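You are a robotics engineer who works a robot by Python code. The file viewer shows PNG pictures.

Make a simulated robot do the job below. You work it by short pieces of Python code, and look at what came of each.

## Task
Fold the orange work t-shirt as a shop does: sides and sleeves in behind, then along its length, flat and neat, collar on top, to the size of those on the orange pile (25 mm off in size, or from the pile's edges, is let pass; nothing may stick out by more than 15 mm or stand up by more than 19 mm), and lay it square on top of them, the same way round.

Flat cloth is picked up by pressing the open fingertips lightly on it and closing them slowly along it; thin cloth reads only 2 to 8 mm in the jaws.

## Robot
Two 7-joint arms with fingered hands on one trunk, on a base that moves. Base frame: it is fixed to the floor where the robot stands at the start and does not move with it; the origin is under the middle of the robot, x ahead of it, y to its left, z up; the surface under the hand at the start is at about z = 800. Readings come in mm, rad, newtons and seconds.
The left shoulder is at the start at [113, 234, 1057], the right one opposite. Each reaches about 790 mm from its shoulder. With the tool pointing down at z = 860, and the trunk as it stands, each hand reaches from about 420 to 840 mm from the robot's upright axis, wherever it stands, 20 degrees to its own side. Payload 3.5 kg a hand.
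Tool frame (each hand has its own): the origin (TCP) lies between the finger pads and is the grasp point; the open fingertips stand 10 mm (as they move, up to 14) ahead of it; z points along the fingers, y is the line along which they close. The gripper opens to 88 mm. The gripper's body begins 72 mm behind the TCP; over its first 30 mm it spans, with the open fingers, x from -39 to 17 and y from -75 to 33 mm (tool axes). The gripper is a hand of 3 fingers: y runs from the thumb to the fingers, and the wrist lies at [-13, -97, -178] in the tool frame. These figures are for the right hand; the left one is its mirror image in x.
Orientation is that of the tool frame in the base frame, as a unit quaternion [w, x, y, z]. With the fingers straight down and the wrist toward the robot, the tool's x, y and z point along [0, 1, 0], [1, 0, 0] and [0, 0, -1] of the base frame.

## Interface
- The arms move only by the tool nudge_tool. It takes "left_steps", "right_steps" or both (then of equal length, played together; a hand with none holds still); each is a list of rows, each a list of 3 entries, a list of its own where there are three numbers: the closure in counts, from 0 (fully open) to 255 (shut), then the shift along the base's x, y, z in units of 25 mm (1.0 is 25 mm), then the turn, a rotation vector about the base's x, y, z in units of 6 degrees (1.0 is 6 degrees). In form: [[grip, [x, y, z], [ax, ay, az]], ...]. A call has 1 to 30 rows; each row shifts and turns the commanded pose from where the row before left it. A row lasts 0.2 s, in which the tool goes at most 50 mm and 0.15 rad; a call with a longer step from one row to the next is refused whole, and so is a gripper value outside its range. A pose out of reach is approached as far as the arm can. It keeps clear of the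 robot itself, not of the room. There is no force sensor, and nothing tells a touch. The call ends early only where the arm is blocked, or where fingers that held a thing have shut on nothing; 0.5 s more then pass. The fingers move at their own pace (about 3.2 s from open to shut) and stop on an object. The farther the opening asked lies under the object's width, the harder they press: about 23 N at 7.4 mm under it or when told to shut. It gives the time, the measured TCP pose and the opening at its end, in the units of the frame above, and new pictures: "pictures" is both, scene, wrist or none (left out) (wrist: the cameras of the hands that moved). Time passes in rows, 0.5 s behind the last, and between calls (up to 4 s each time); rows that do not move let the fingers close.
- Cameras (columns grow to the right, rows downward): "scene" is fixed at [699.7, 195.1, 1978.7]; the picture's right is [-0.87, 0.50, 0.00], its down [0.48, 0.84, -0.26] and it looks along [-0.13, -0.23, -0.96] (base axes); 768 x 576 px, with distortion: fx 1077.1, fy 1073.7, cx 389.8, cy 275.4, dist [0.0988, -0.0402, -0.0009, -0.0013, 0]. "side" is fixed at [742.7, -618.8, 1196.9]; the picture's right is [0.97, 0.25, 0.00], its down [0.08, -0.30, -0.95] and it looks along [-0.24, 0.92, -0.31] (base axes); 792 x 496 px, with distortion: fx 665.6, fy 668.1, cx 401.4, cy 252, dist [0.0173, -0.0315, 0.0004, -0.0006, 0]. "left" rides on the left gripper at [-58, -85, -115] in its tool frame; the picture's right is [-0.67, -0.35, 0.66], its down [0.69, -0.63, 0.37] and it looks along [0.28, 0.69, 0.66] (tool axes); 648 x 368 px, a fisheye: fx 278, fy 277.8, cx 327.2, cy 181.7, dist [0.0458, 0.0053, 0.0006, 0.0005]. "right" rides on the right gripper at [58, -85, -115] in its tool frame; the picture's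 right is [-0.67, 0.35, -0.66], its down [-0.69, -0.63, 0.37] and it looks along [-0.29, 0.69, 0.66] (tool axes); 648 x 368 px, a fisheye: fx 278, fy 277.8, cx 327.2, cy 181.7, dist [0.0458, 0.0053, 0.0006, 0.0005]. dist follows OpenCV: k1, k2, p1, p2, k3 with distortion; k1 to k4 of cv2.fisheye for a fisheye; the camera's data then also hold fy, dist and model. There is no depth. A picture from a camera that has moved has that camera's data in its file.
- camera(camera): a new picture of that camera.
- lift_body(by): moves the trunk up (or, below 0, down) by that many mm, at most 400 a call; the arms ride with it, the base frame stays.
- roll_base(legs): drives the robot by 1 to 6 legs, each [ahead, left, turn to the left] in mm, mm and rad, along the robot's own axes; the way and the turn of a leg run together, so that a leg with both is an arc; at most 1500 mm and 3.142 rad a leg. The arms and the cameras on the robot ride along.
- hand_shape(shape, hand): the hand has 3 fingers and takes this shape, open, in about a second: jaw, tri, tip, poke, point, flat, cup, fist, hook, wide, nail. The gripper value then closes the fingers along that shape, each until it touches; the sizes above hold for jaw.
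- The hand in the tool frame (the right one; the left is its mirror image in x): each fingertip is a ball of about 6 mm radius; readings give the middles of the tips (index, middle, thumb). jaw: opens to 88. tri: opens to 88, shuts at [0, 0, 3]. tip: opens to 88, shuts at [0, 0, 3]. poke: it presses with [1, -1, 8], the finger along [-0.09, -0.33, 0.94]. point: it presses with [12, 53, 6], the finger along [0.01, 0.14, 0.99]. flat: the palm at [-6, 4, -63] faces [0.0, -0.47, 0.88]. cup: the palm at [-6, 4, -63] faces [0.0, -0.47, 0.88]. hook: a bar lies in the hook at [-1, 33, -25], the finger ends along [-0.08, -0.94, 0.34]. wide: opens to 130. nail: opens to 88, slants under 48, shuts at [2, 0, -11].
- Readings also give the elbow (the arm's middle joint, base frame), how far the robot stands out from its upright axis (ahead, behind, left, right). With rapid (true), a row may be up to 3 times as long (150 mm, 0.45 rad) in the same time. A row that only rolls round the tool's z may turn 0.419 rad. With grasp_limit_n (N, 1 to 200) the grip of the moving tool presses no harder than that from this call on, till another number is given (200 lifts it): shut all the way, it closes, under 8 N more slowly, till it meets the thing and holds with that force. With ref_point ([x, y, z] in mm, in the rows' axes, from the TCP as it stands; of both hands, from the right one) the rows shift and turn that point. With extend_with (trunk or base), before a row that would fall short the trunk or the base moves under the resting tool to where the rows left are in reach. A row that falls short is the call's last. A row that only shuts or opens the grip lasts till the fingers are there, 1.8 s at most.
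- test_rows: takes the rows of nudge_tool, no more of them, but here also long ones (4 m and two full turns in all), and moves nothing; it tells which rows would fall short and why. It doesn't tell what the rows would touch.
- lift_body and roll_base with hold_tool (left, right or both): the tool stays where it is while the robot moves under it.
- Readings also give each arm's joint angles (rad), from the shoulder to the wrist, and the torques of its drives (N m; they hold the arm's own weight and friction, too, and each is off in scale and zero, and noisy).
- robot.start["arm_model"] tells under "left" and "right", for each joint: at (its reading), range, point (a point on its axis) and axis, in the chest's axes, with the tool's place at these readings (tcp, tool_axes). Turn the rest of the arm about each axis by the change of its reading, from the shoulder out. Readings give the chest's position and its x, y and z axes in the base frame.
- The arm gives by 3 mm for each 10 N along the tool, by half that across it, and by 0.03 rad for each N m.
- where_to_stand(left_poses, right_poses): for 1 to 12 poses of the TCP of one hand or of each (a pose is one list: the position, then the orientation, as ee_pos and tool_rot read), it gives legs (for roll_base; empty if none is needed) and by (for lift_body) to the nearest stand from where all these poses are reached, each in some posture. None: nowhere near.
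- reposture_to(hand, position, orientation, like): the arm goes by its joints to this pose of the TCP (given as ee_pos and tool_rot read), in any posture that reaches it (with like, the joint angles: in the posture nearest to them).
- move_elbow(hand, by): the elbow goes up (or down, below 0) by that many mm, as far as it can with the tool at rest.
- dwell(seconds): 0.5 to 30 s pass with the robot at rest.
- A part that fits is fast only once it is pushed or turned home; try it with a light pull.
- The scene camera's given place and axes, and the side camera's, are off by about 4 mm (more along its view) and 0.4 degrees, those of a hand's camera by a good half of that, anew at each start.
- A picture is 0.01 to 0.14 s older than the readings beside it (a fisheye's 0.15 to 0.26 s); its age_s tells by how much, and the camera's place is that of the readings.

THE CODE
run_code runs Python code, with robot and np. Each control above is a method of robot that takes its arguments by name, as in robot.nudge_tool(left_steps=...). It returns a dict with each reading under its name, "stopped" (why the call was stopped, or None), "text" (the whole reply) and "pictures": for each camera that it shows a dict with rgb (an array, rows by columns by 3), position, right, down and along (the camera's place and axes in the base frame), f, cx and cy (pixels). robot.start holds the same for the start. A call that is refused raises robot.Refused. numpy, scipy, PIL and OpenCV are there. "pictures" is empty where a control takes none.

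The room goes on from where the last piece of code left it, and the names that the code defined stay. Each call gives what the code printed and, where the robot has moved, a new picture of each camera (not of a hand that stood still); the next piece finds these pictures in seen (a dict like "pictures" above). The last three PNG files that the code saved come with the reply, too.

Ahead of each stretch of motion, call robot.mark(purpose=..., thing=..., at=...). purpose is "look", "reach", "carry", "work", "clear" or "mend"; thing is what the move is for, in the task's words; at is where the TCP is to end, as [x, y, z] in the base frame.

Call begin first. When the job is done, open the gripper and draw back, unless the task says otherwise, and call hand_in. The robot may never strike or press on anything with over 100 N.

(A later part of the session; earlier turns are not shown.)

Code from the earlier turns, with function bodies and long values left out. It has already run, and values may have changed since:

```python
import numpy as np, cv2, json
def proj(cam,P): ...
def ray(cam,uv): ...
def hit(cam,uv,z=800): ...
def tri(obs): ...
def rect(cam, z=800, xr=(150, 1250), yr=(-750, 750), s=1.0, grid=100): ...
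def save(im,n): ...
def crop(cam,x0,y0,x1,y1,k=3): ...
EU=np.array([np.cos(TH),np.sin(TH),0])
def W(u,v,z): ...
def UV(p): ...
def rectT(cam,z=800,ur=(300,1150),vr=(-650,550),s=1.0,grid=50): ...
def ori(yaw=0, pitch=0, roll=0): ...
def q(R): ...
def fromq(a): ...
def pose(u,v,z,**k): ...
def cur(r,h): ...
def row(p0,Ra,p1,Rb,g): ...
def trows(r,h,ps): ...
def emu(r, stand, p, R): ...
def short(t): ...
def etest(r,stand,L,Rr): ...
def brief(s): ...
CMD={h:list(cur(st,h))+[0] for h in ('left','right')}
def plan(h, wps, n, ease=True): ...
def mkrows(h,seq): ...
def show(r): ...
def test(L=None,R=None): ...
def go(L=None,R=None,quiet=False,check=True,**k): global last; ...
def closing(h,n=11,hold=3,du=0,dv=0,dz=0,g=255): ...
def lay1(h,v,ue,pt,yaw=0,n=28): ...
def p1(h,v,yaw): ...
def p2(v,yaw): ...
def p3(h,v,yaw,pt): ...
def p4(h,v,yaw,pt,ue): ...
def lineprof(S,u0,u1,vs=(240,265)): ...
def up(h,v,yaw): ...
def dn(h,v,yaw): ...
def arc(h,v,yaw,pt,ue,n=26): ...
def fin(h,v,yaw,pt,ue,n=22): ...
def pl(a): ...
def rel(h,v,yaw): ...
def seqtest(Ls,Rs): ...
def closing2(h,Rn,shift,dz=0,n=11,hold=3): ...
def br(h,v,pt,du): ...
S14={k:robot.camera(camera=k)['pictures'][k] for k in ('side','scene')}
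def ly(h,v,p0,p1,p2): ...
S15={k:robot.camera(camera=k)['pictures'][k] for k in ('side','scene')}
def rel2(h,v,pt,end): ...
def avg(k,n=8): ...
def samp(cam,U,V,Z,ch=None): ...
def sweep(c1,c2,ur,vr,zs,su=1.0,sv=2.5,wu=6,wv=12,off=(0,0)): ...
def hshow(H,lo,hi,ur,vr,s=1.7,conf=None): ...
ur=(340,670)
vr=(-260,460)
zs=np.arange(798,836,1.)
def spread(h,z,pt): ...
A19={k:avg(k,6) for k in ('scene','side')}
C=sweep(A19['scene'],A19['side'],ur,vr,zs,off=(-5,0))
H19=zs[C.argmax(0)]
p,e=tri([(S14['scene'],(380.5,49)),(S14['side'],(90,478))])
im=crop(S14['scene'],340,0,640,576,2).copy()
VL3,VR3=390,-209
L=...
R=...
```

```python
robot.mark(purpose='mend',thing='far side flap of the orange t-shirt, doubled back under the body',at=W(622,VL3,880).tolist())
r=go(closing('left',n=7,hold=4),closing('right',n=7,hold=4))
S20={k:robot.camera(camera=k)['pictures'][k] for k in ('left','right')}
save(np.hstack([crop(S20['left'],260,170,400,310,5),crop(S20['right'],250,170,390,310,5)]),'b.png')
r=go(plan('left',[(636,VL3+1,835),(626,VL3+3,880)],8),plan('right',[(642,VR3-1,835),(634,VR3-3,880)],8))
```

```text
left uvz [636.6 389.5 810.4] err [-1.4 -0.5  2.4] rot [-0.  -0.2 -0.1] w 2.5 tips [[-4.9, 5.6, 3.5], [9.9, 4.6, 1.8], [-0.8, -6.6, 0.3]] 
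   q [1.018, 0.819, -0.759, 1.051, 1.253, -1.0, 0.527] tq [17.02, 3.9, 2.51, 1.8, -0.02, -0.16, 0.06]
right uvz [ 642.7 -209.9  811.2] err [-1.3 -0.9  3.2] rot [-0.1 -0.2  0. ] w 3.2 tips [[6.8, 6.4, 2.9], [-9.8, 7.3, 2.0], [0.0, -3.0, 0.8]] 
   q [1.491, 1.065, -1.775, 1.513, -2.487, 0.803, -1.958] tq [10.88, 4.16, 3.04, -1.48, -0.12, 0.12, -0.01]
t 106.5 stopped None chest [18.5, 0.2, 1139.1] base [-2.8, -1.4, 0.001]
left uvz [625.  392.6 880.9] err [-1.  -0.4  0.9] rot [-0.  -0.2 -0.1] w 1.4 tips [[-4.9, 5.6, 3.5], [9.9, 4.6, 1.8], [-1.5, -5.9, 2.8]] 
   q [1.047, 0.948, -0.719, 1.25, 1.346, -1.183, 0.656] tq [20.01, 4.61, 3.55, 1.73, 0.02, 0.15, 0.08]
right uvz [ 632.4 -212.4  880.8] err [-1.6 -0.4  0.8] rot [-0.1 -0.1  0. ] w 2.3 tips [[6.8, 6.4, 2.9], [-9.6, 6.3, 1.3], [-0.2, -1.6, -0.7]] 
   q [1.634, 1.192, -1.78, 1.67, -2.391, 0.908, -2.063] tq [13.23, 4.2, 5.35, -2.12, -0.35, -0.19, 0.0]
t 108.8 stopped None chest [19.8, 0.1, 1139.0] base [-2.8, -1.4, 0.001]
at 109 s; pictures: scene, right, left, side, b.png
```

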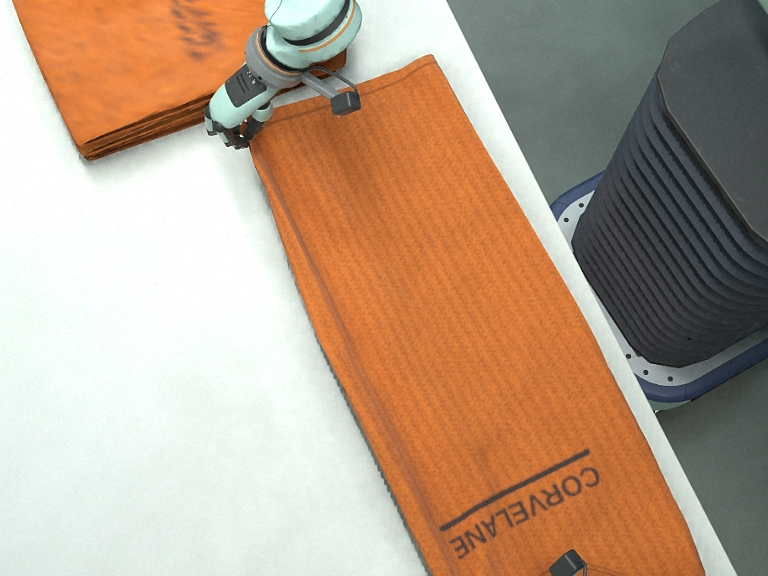

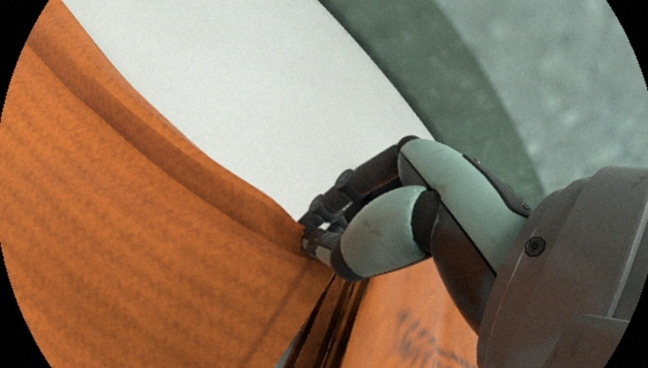

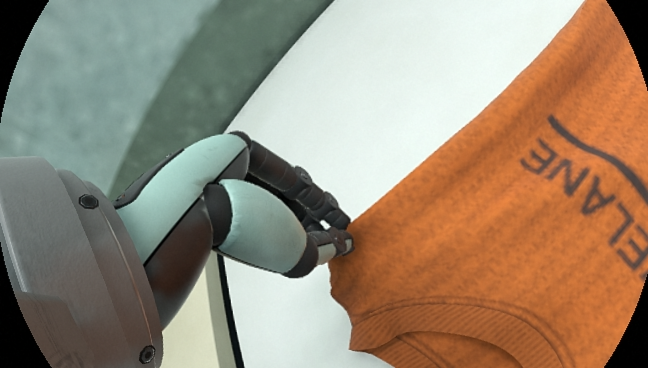

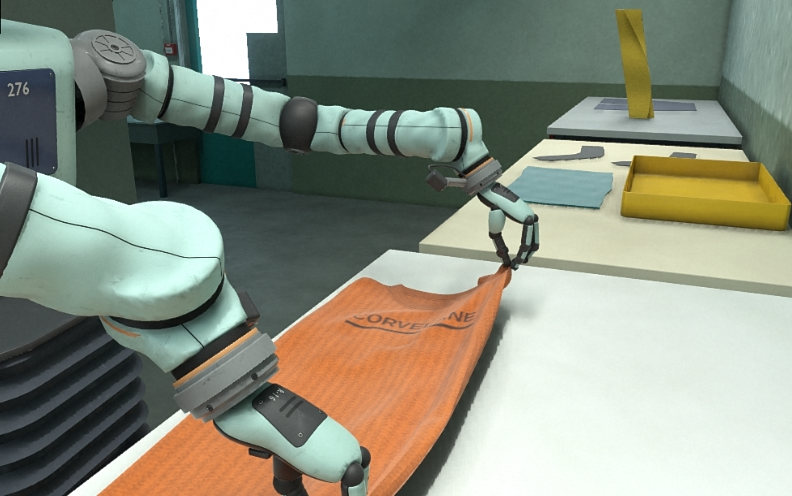

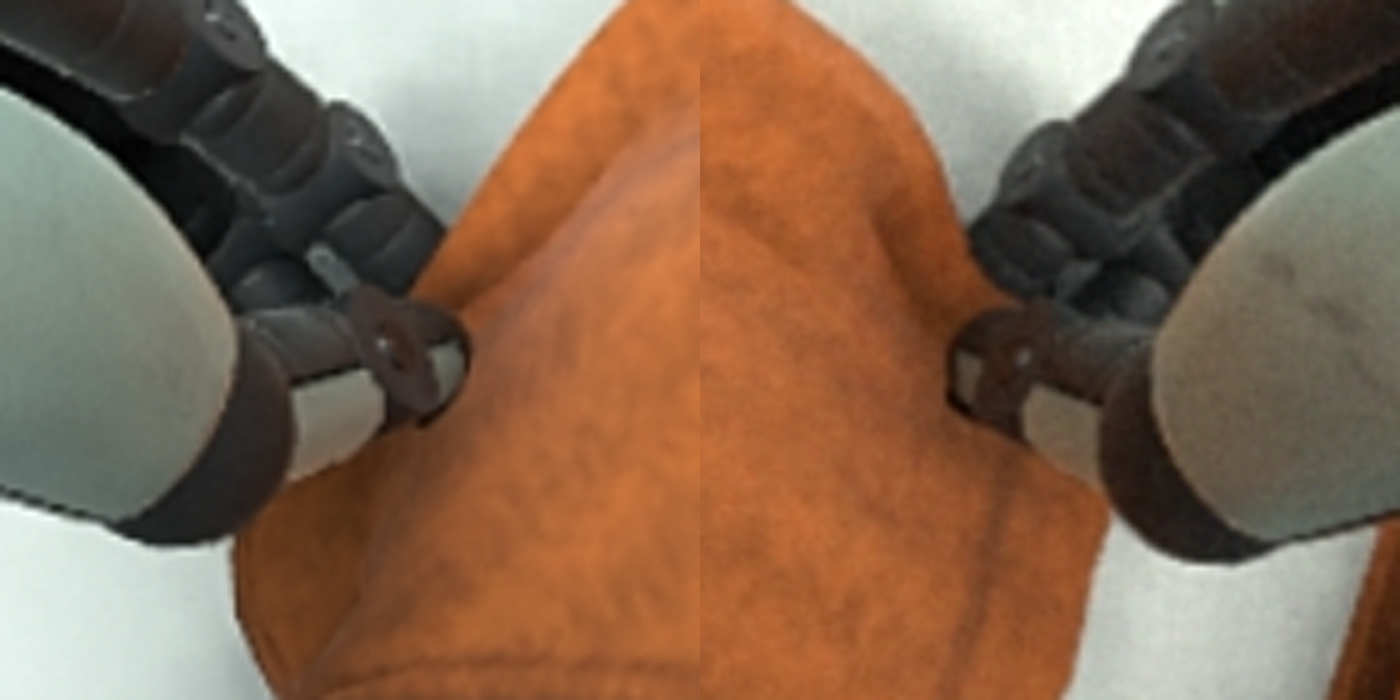

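```python
S21=dict(seen)
def onu(cam,px,u):
    d=ray(cam,[px])[0]; t=(u-cam['position']@EU)/(d@EU); return UV(cam['position']+t*d)
save(crop(S21['side'],340,250,540,496,4),'a.png')
save(rectT(S21['scene'],z=830,ur=(300,720),vr=(-300,480),s=1.7),'b.png')
for px in [(500,300),(486,347),(460,405),(425,460),(396,495)]:
    print(px,[onu(S21['side'],px,u).round(0) for u in (630,640)])
```

```text
(500, 300) [array([630., 292., 857.]), array([640., 246., 876.])]
(486, 347) [array([630., 223., 820.]), array([640., 180., 841.])]
(460, 405) [array([630., 109., 800.]), array([640.,  73., 823.])]
(425, 460) [array([630., -11., 807.]), array([640., -40., 829.])]
(396, 495) [array([630., -86., 822.]), array([ 640., -111.,  843.])]
at 109 s; pictures: a.png, b.png
```

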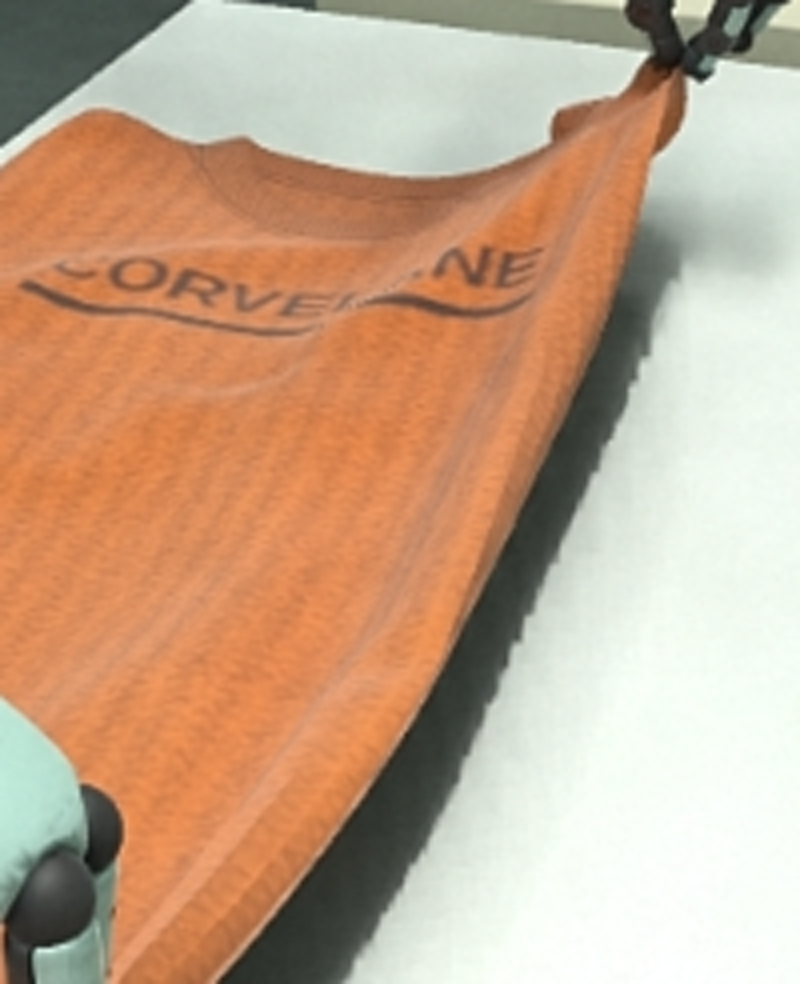

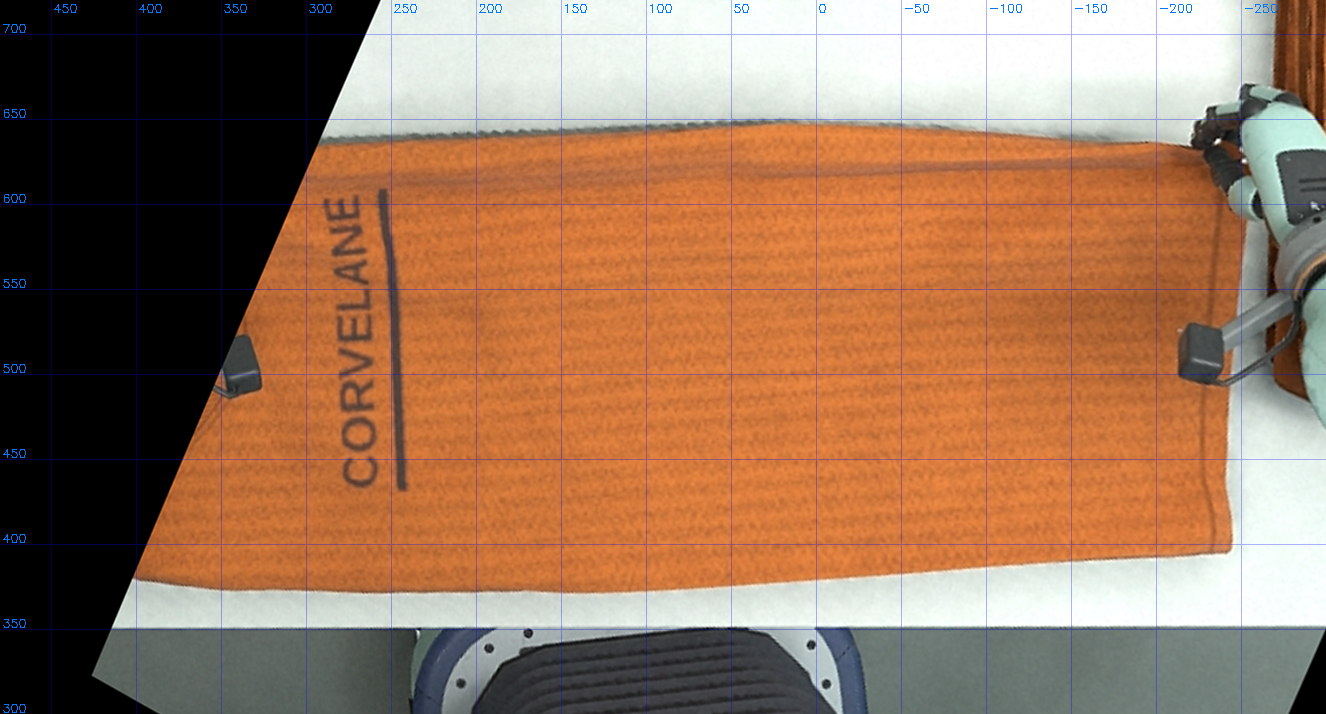

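```python
robot.mark(purpose='mend',thing='far side flap of the orange t-shirt, doubled back under the body',at=W(596,VL3,940).tolist())
r=go(plan('left',[(612,VL3+6,915,ori(0,-4)),(596,VL3+7,940,ori(0,-7))],8),plan('right',[(622,VR3-6,915,ori(0,-5)),(606,VR3-7,940,ori(0,-9))],8))
S22={k:avg(k,4) for k in ('side',)}
save(crop(S22['side'],280,200,560,496,4),'a.png')
```

```text
left uvz [595.2 396.6 940.9] err [-0.8 -0.4  0.9] rot [ 0.2 -0.3 -0. ] w 1.4 tips [[-4.9, 5.6, 3.5], [9.9, 4.6, 1.8], [-1.5, -5.9, 2.8]] 
   q [1.136, 1.047, -0.717, 1.339, 1.573, -1.464, 0.764] tq [20.14, 4.2, 3.94, 0.86, -0.05, 0.04, 0.02]
right uvz [ 604.4 -216.6  940.2] err [-1.6 -0.6  0.2] rot [-0.2  0.3  0.1] w 2.3 tips [[6.8, 6.4, 2.9], [-9.6, 6.3, 1.3], [-0.2, -1.6, -0.7]] 
   q [1.806, 1.265, -1.81, 1.702, -2.051, 1.063, -2.375] tq [13.74, 3.42, 5.41, -2.29, -0.36, -0.12, 0.02]
t 111.0 stopped None chest [19.6, 0.2, 1139.6] base [-2.8, -1.4, 0.001]
at 112 s; pictures: scene, right, left, side, a.png
```

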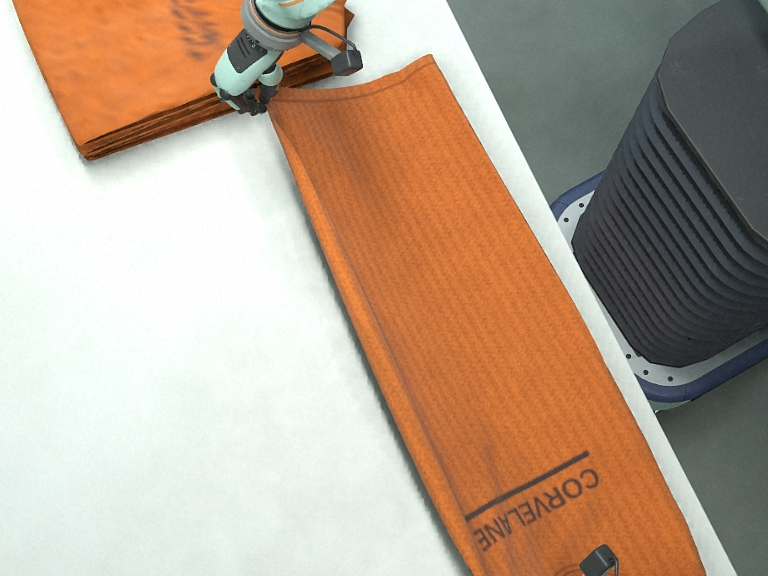

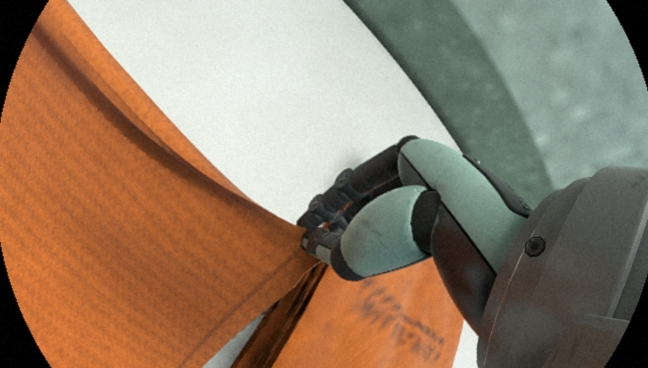

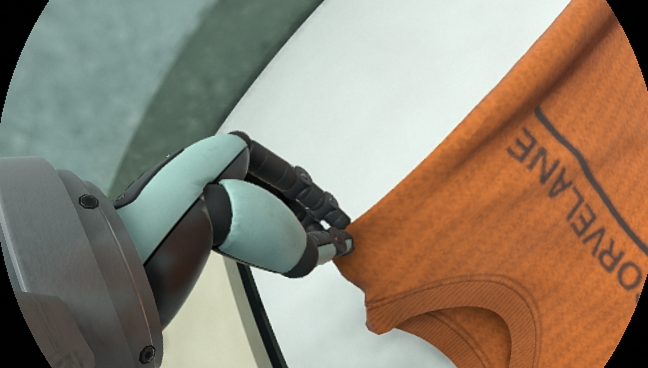

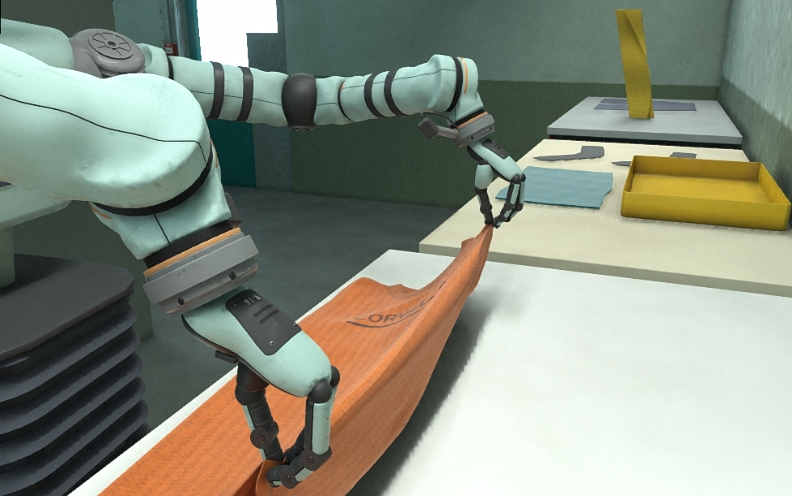

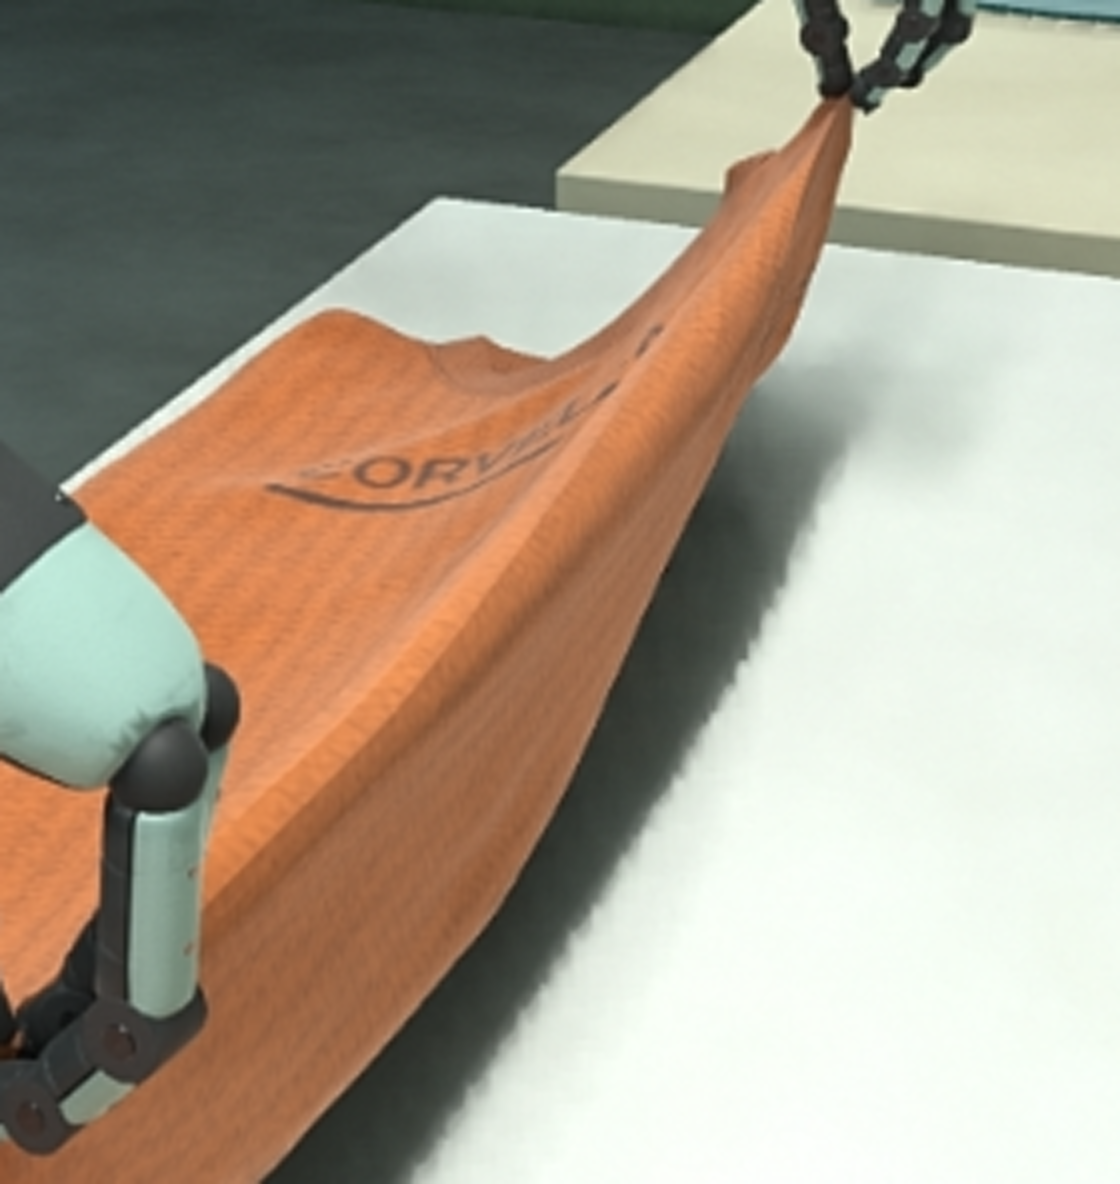

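```python
robot.mark(purpose='mend',thing='far side flap of the orange t-shirt, doubled back under the body',at=W(495,VL3,1012).tolist())
r=go(plan('left',[(550,VL3+7,985,ori(0,-12)),(495,VL3+7,1014,ori(0,-16))],9),plan('right',[(560,VR3-7,985,ori(0,-15)),(505,VR3-7,1014,ori(0,-20))],9))
S23={k:avg(k,4) for k in ('side',)}
save(crop(S23['side'],100,140,480,496,3),'a.png')
```

```text
left uvz [ 494.3  396.6 1014.8] err [-0.7 -0.4  0.8] rot [-0.2  0.   0.1] w 1.4 tips [[-4.9, 5.6, 3.5], [9.9, 4.6, 1.8], [-1.5, -5.9, 2.8]] 
   q [1.18, 1.337, -0.724, 1.667, 1.974, -1.772, 1.023] tq [16.94, 4.18, 4.1, 0.28, -0.04, -0.09, 0.08]
right uvz [ 503.2 -216.6 1014.5] err [-1.8 -0.6  0.5] rot [0.  0.1 0.1] w 2.3 tips [[6.1, 5.3, 3.0], [-9.6, 6.3, 1.3], [-0.4, -1.0, 0.4]] 
   q [2.014, 1.464, -1.794, 1.976, -1.897, 1.401, -2.529] tq [10.95, 0.64, 5.26, -3.13, -0.22, -0.11, -0.09]
t 114.5 stopped None chest [19.1, 0.2, 1139.6] base [-2.8, -1.4, 0.001]
at 115 s; pictures: scene, right, left, side, a.png
```

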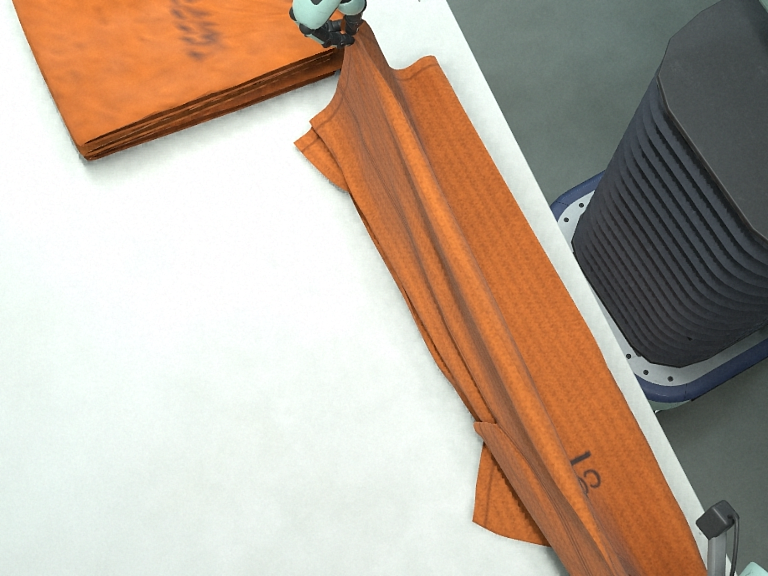

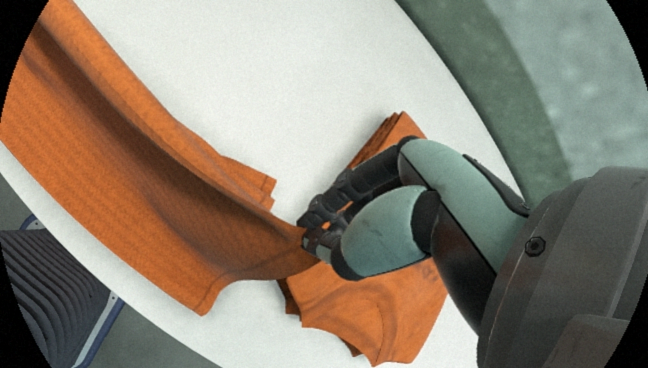

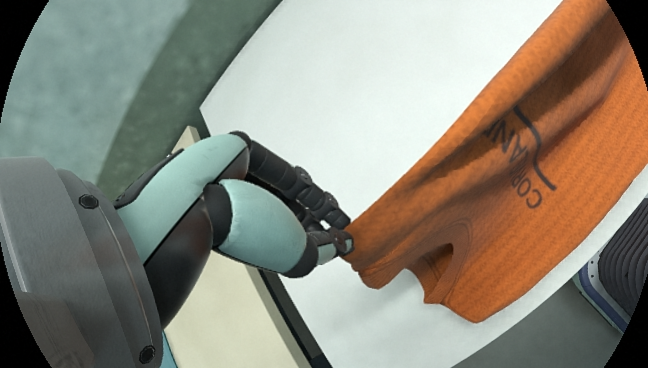

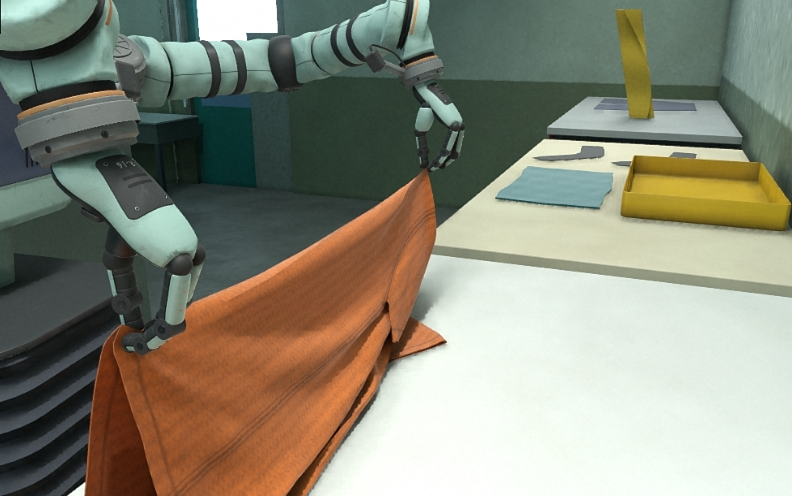

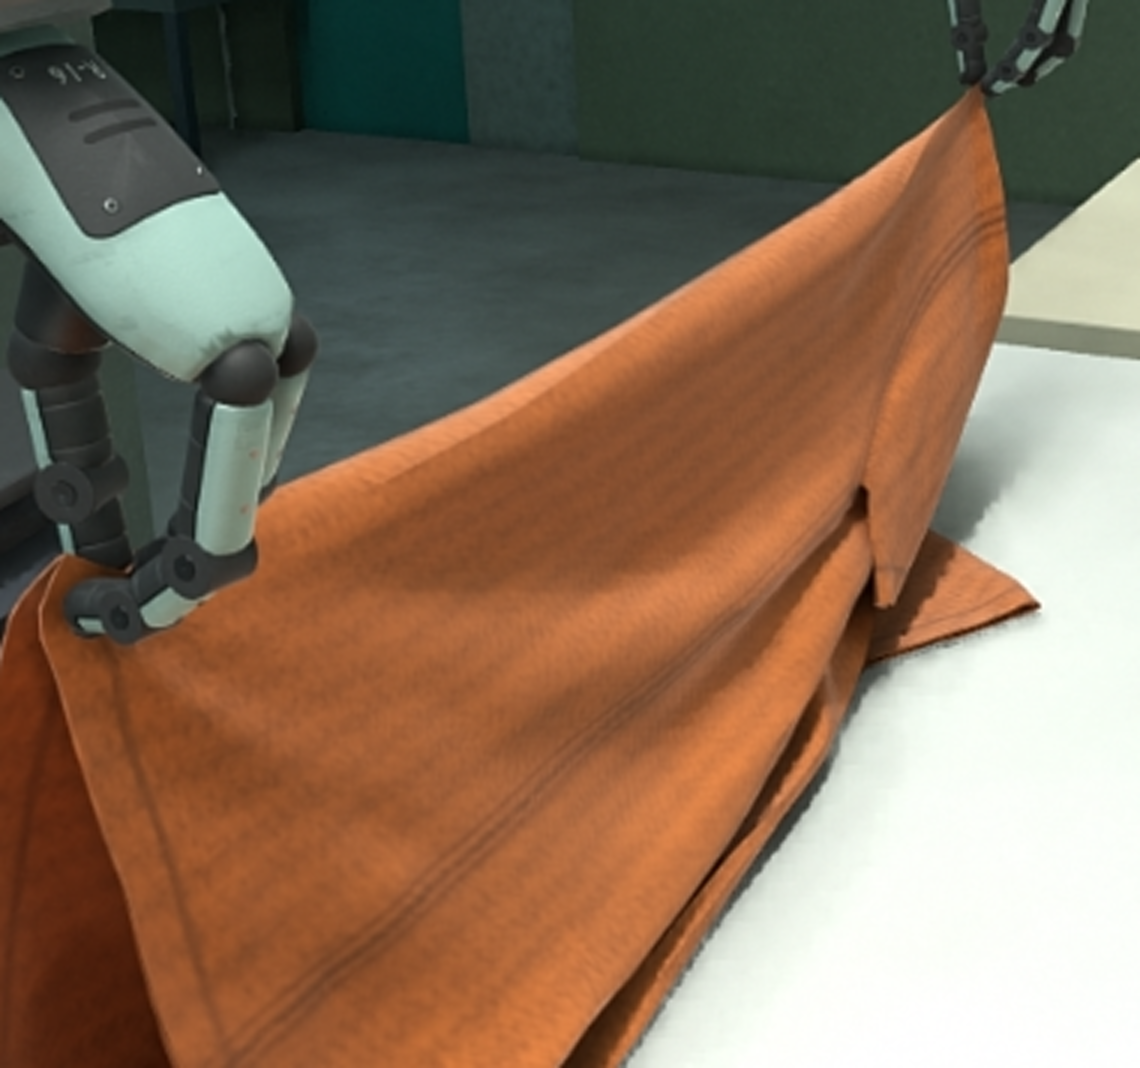

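```python
S23={k:avg(k,5) for k in ('scene','side','right','left')}
save(crop(S23['scene'],270,0,520,300,4),'a.png')
save(crop(S23['right'],120,80,340,340,4),'b.png')
save(crop(S23['scene'],380,280,720,576,3.5),'c.png')
for nm,ob in dict(c1=[(S23['scene'],(310,121)),(S23['right'],(273,204))],c2=[(S23['scene'],(294,143)),(S23['right'],(277,181))],near=[(S23['scene'],(433,56)),(S23['right'],(203,316))]).items():
    p,e=tri(ob);print(nm,UV(p).round(0),e)
```

```text
c1 [ 555. -234.  801.] [[-0.1, -0.1], [-0.1, 0.0]]
c2 [ 583. -218.  798.] [[-0.6, -0.5], [-0.6, -0.1]]
near [ 385. -257.  792.] [[0.5, -0.2], [0.3, -0.3]]
at 123 s; pictures: a.png, b.png, c.png
```

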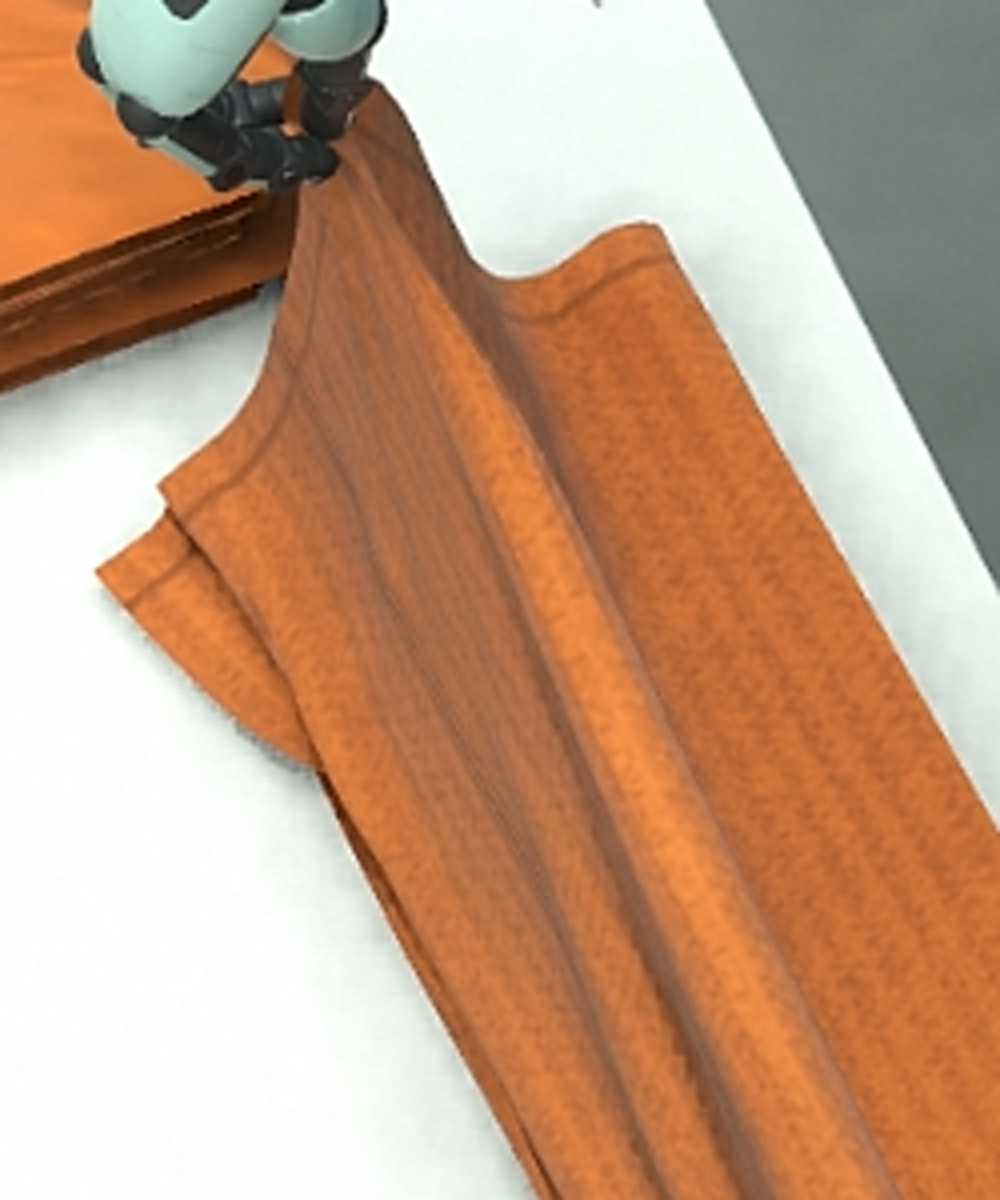

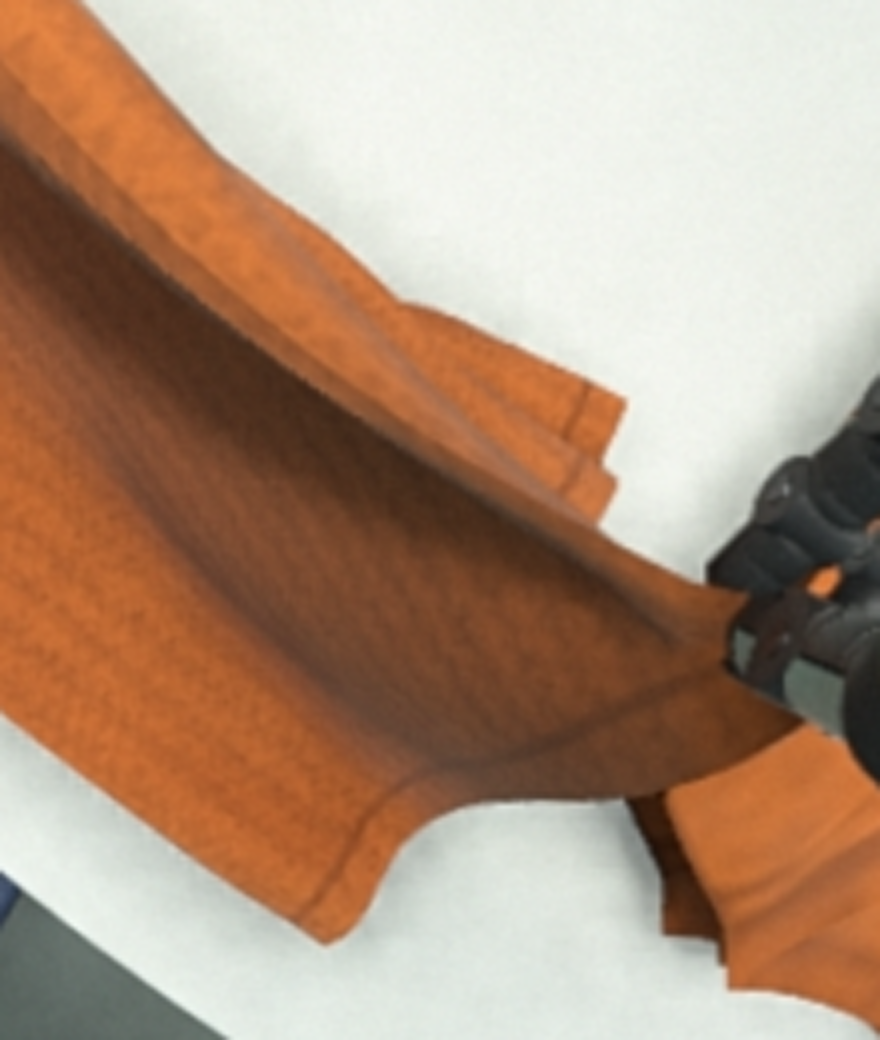

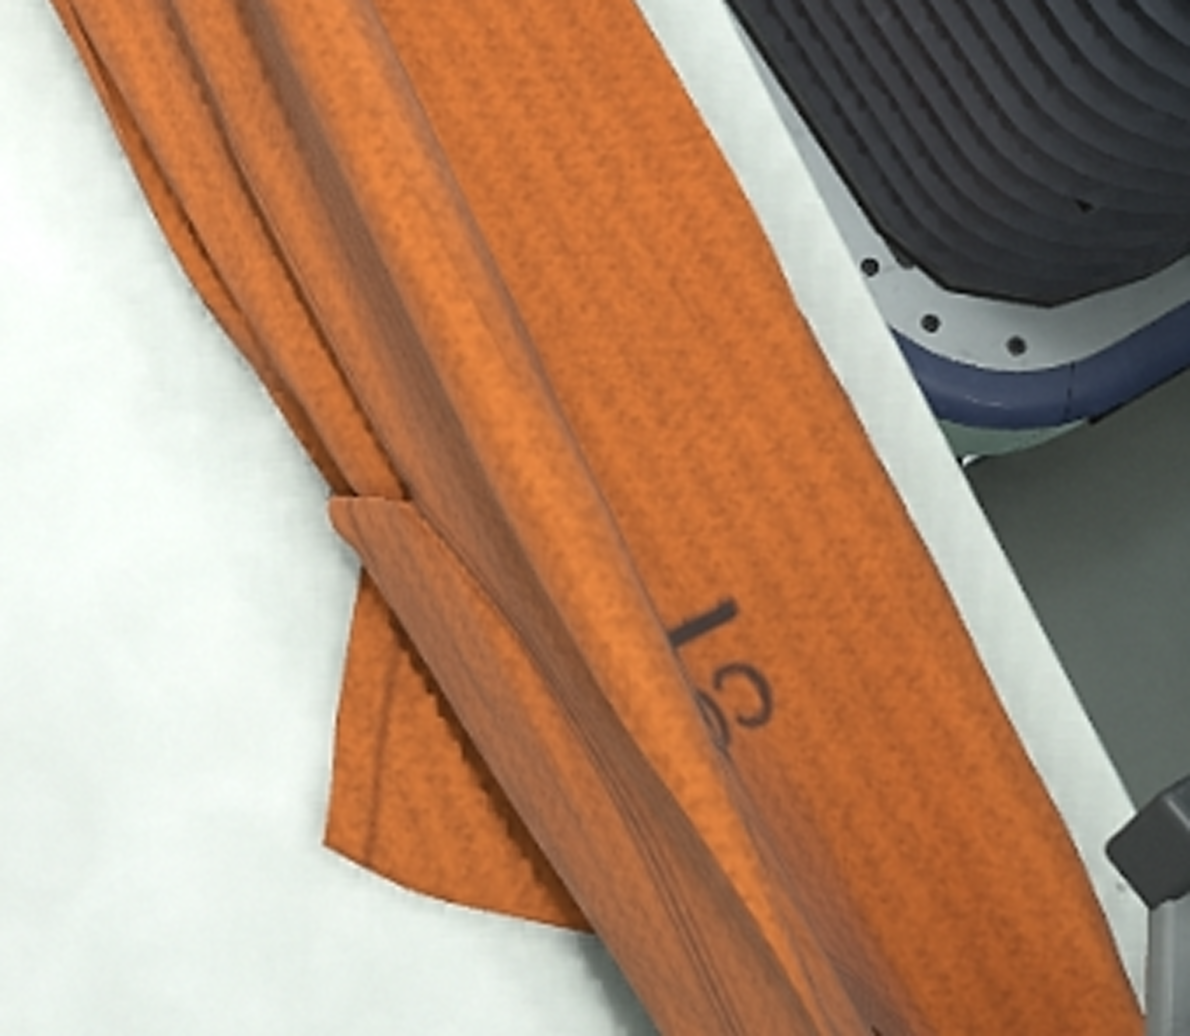

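```python
robot.mark(purpose='mend',thing='far side of the orange t-shirt: lay it out again, only one layer was held',at=W(540,VL3,852).tolist())
L=plan('left',[(552,VL3+6,985,ori(0,-10)),(596,VL3+5,943,ori(0,-4)),(603,VL3+5,928,ori(0,0))],11)
R=plan('right',[(562,VR3-6,985,ori(0,-12)),(607,VR3-5,945,ori(0,-5)),(614,VR3-5,931,ori(0,0))],11)
keep={h:list(CMD[h]) for h in CMD}; CMD['left']=list(L[-1]);CMD['right']=list(R[-1])
L+=plan('left',[(572,VL3+4,892,ori(0,3)),(532,VL3+3,852,ori(0,5))],9);R+=plan('right',[(582,VR3-4,894,ori(0,3)),(540,VR3-3,852,ori(0,5))],9)
CMD.update(keep)
r=go(L,R)
```

```text
NOT RUN: right hand would fall short: row 19, 20 (row 19: joint 5 at its end (1 is at the shoulder); short by 3.0 mm and 0.0 rad; another posture of the arm reaches the last pose) |
at 123 s; pictures: scene, side
```

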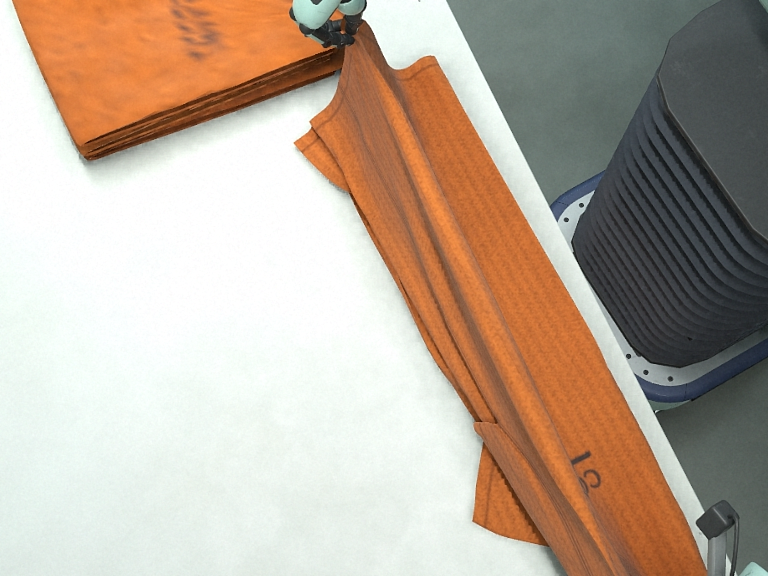

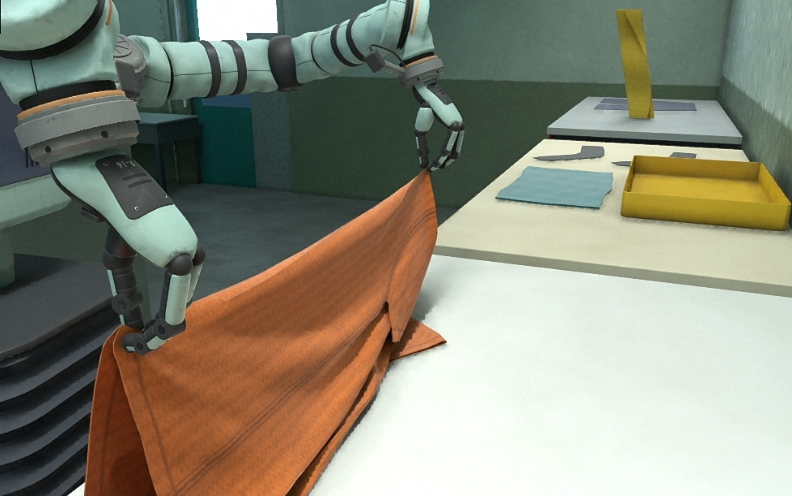

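```python
L=plan('left',[(552,VL3+6,985,ori(0,-10)),(596,VL3+5,943,ori(0,-4)),(603,VL3+5,928,ori(0,0))],11)
R=plan('right',[(562,VR3-6,985,ori(0,-14)),(607,VR3-5,945,ori(0,-7)),(614,VR3-5,931,ori(0,-5))],11)
r=go(L,R)
S24={k:avg(k,2) for k in ('scene','side')}
save(crop(S24['scene'],200,20,480,320,4),'a.png')
```

```text
left uvz [601.6 394.3 929. ] err [-1.4 -0.7  1. ] rot [-0.3 -0.2 -0.1] w 0.5 tips [[-5.5, 5.0, 3.7], [10.3, 3.5, 2.1], [-1.5, -5.9, 2.8]] 
   q [1.051, 1.061, -0.686, 1.415, 1.435, -1.3, 0.756] tq [19.25, 4.59, 3.83, 1.42, -0.12, 0.15, 0.06]
right uvz [ 612.4 -214.5  932. ] err [-1.6 -0.5  1. ] rot [-0.1  0.   0.3] w 2.3 tips [[7.3, 6.4, 3.1], [-9.6, 6.3, 1.3], [-0.4, -1.0, 0.4]] 
   q [1.782, 1.264, -1.812, 1.728, -2.164, 1.005, -2.26] tq [13.29, 3.23, 5.43, -2.74, -0.36, -0.21, -0.03]
t 126.6 stopped None chest [19.5, 0.2, 1139.2] base [-2.8, -1.4, 0.001]
at 127 s; pictures: scene, right, left, side, a.png
```

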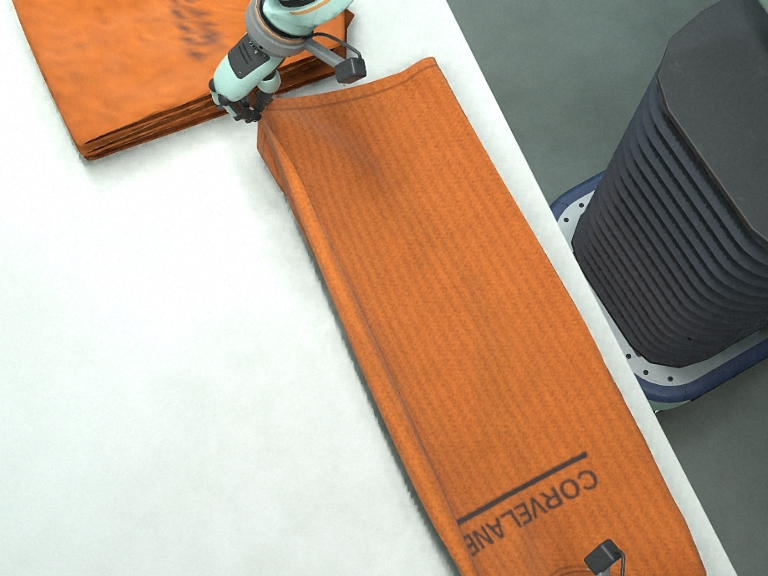

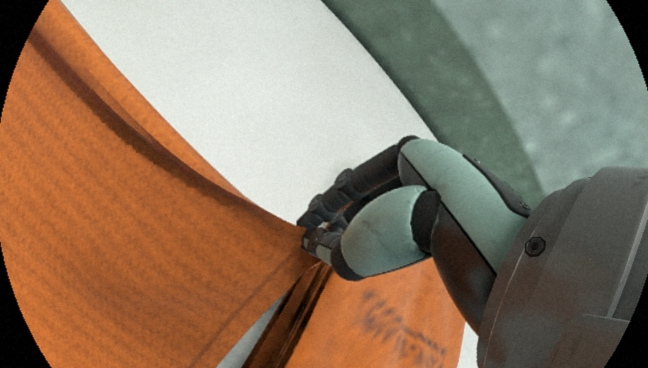

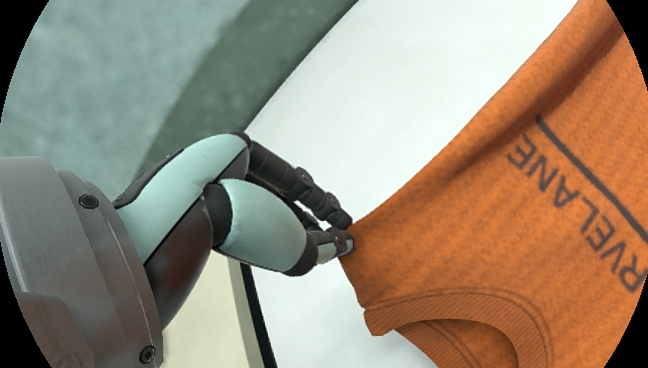

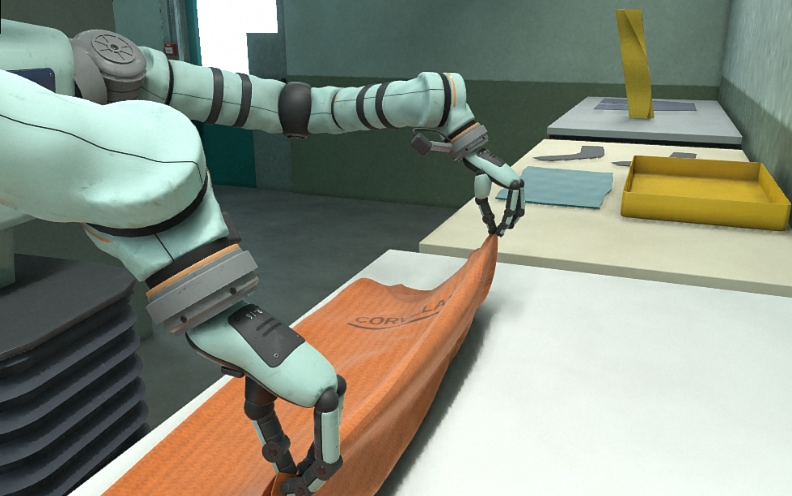

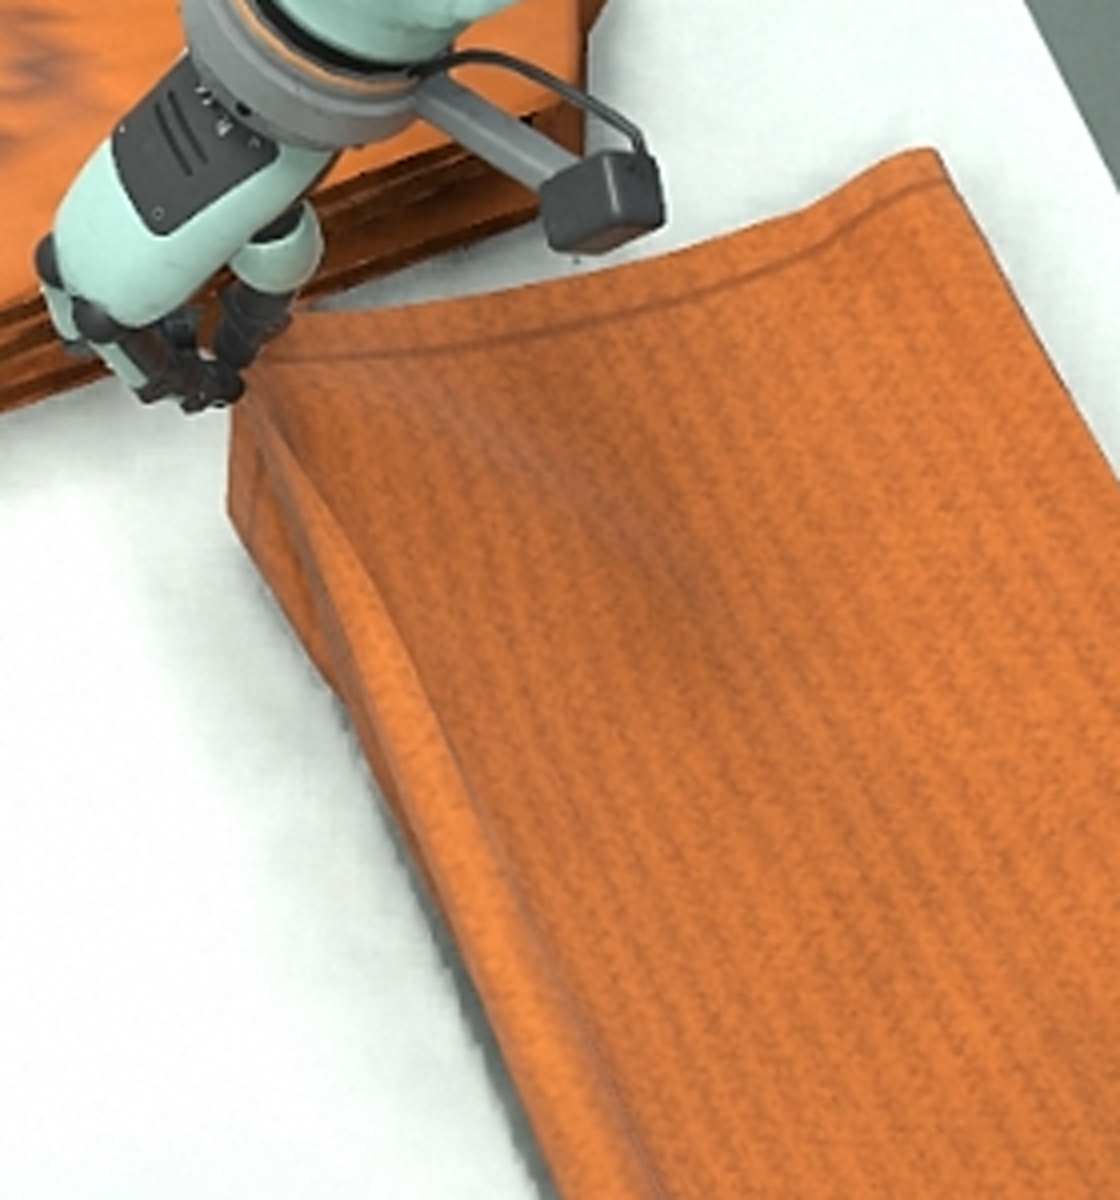

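```python
L=plan('left',[(572,VL3+4,892,ori(0,0)),(535,VL3+2,850,ori(0,0))],9);R=plan('right',[(582,VR3-4,894,ori(0,-5)),(545,VR3-2,852,ori(0,-5))],9)
keep={h:list(CMD[h]) for h in CMD}; CMD['left']=list(L[-1]);CMD['right']=list(R[-1])
for h,S in (('left',L),('right',R)):
    p,Rr,_=CMD[h]
    S+=[(p+W(0,0,dz),Rr,g) for dz,g in ((0,228),(0,206),(2,186),(6,168),(14,152),(24,140),(34,128),(42,128),(46,128))]
CMD.update(keep)
r=go(L,R)
S25={k:avg(k,2) for k in ('scene','side')}
save(rectT(S25['scene'],z=810,ur=(300,800),vr=(-300,480),s=1.7),'a.png')
save(crop(S25['side'],260,230,560,496,4),'b.png')
```

```text
left uvz [533.5 391.3 896.4] err [-1.5 -0.7  0.4] rot [-0.1 -0.1 -0.1] w 43.0 tips [[-5.2, 27.3, 2.8], [8.6, 27.8, 2.7], [0.1, -27.9, 1.9]] 
   q [0.834, 1.215, -0.654, 1.726, 1.358, -1.225, 0.904] tq [15.74, 5.23, 4.13, 1.07, -0.09, 0.18, 0.07]
right uvz [ 543.3 -211.1  898.5] err [-1.7 -0.1  0.5] rot [-0.1  0.   0.3] w 41.6 tips [[4.3, 27.8, 3.0], [-9.5, 27.8, 3.1], [0.3, -27.9, 3.5]] 
   q [1.716, 1.36, -1.827, 2.019, -2.429, 1.059, -2.007] tq [11.65, 2.72, 5.26, -1.8, -0.33, -0.17, -0.03]
t 136.6 stopped None chest [19.0, 0.3, 1139.2] base [-2.8, -1.4, 0.001]
at 137 s; pictures: scene, right, left, side, a.png, b.png
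```

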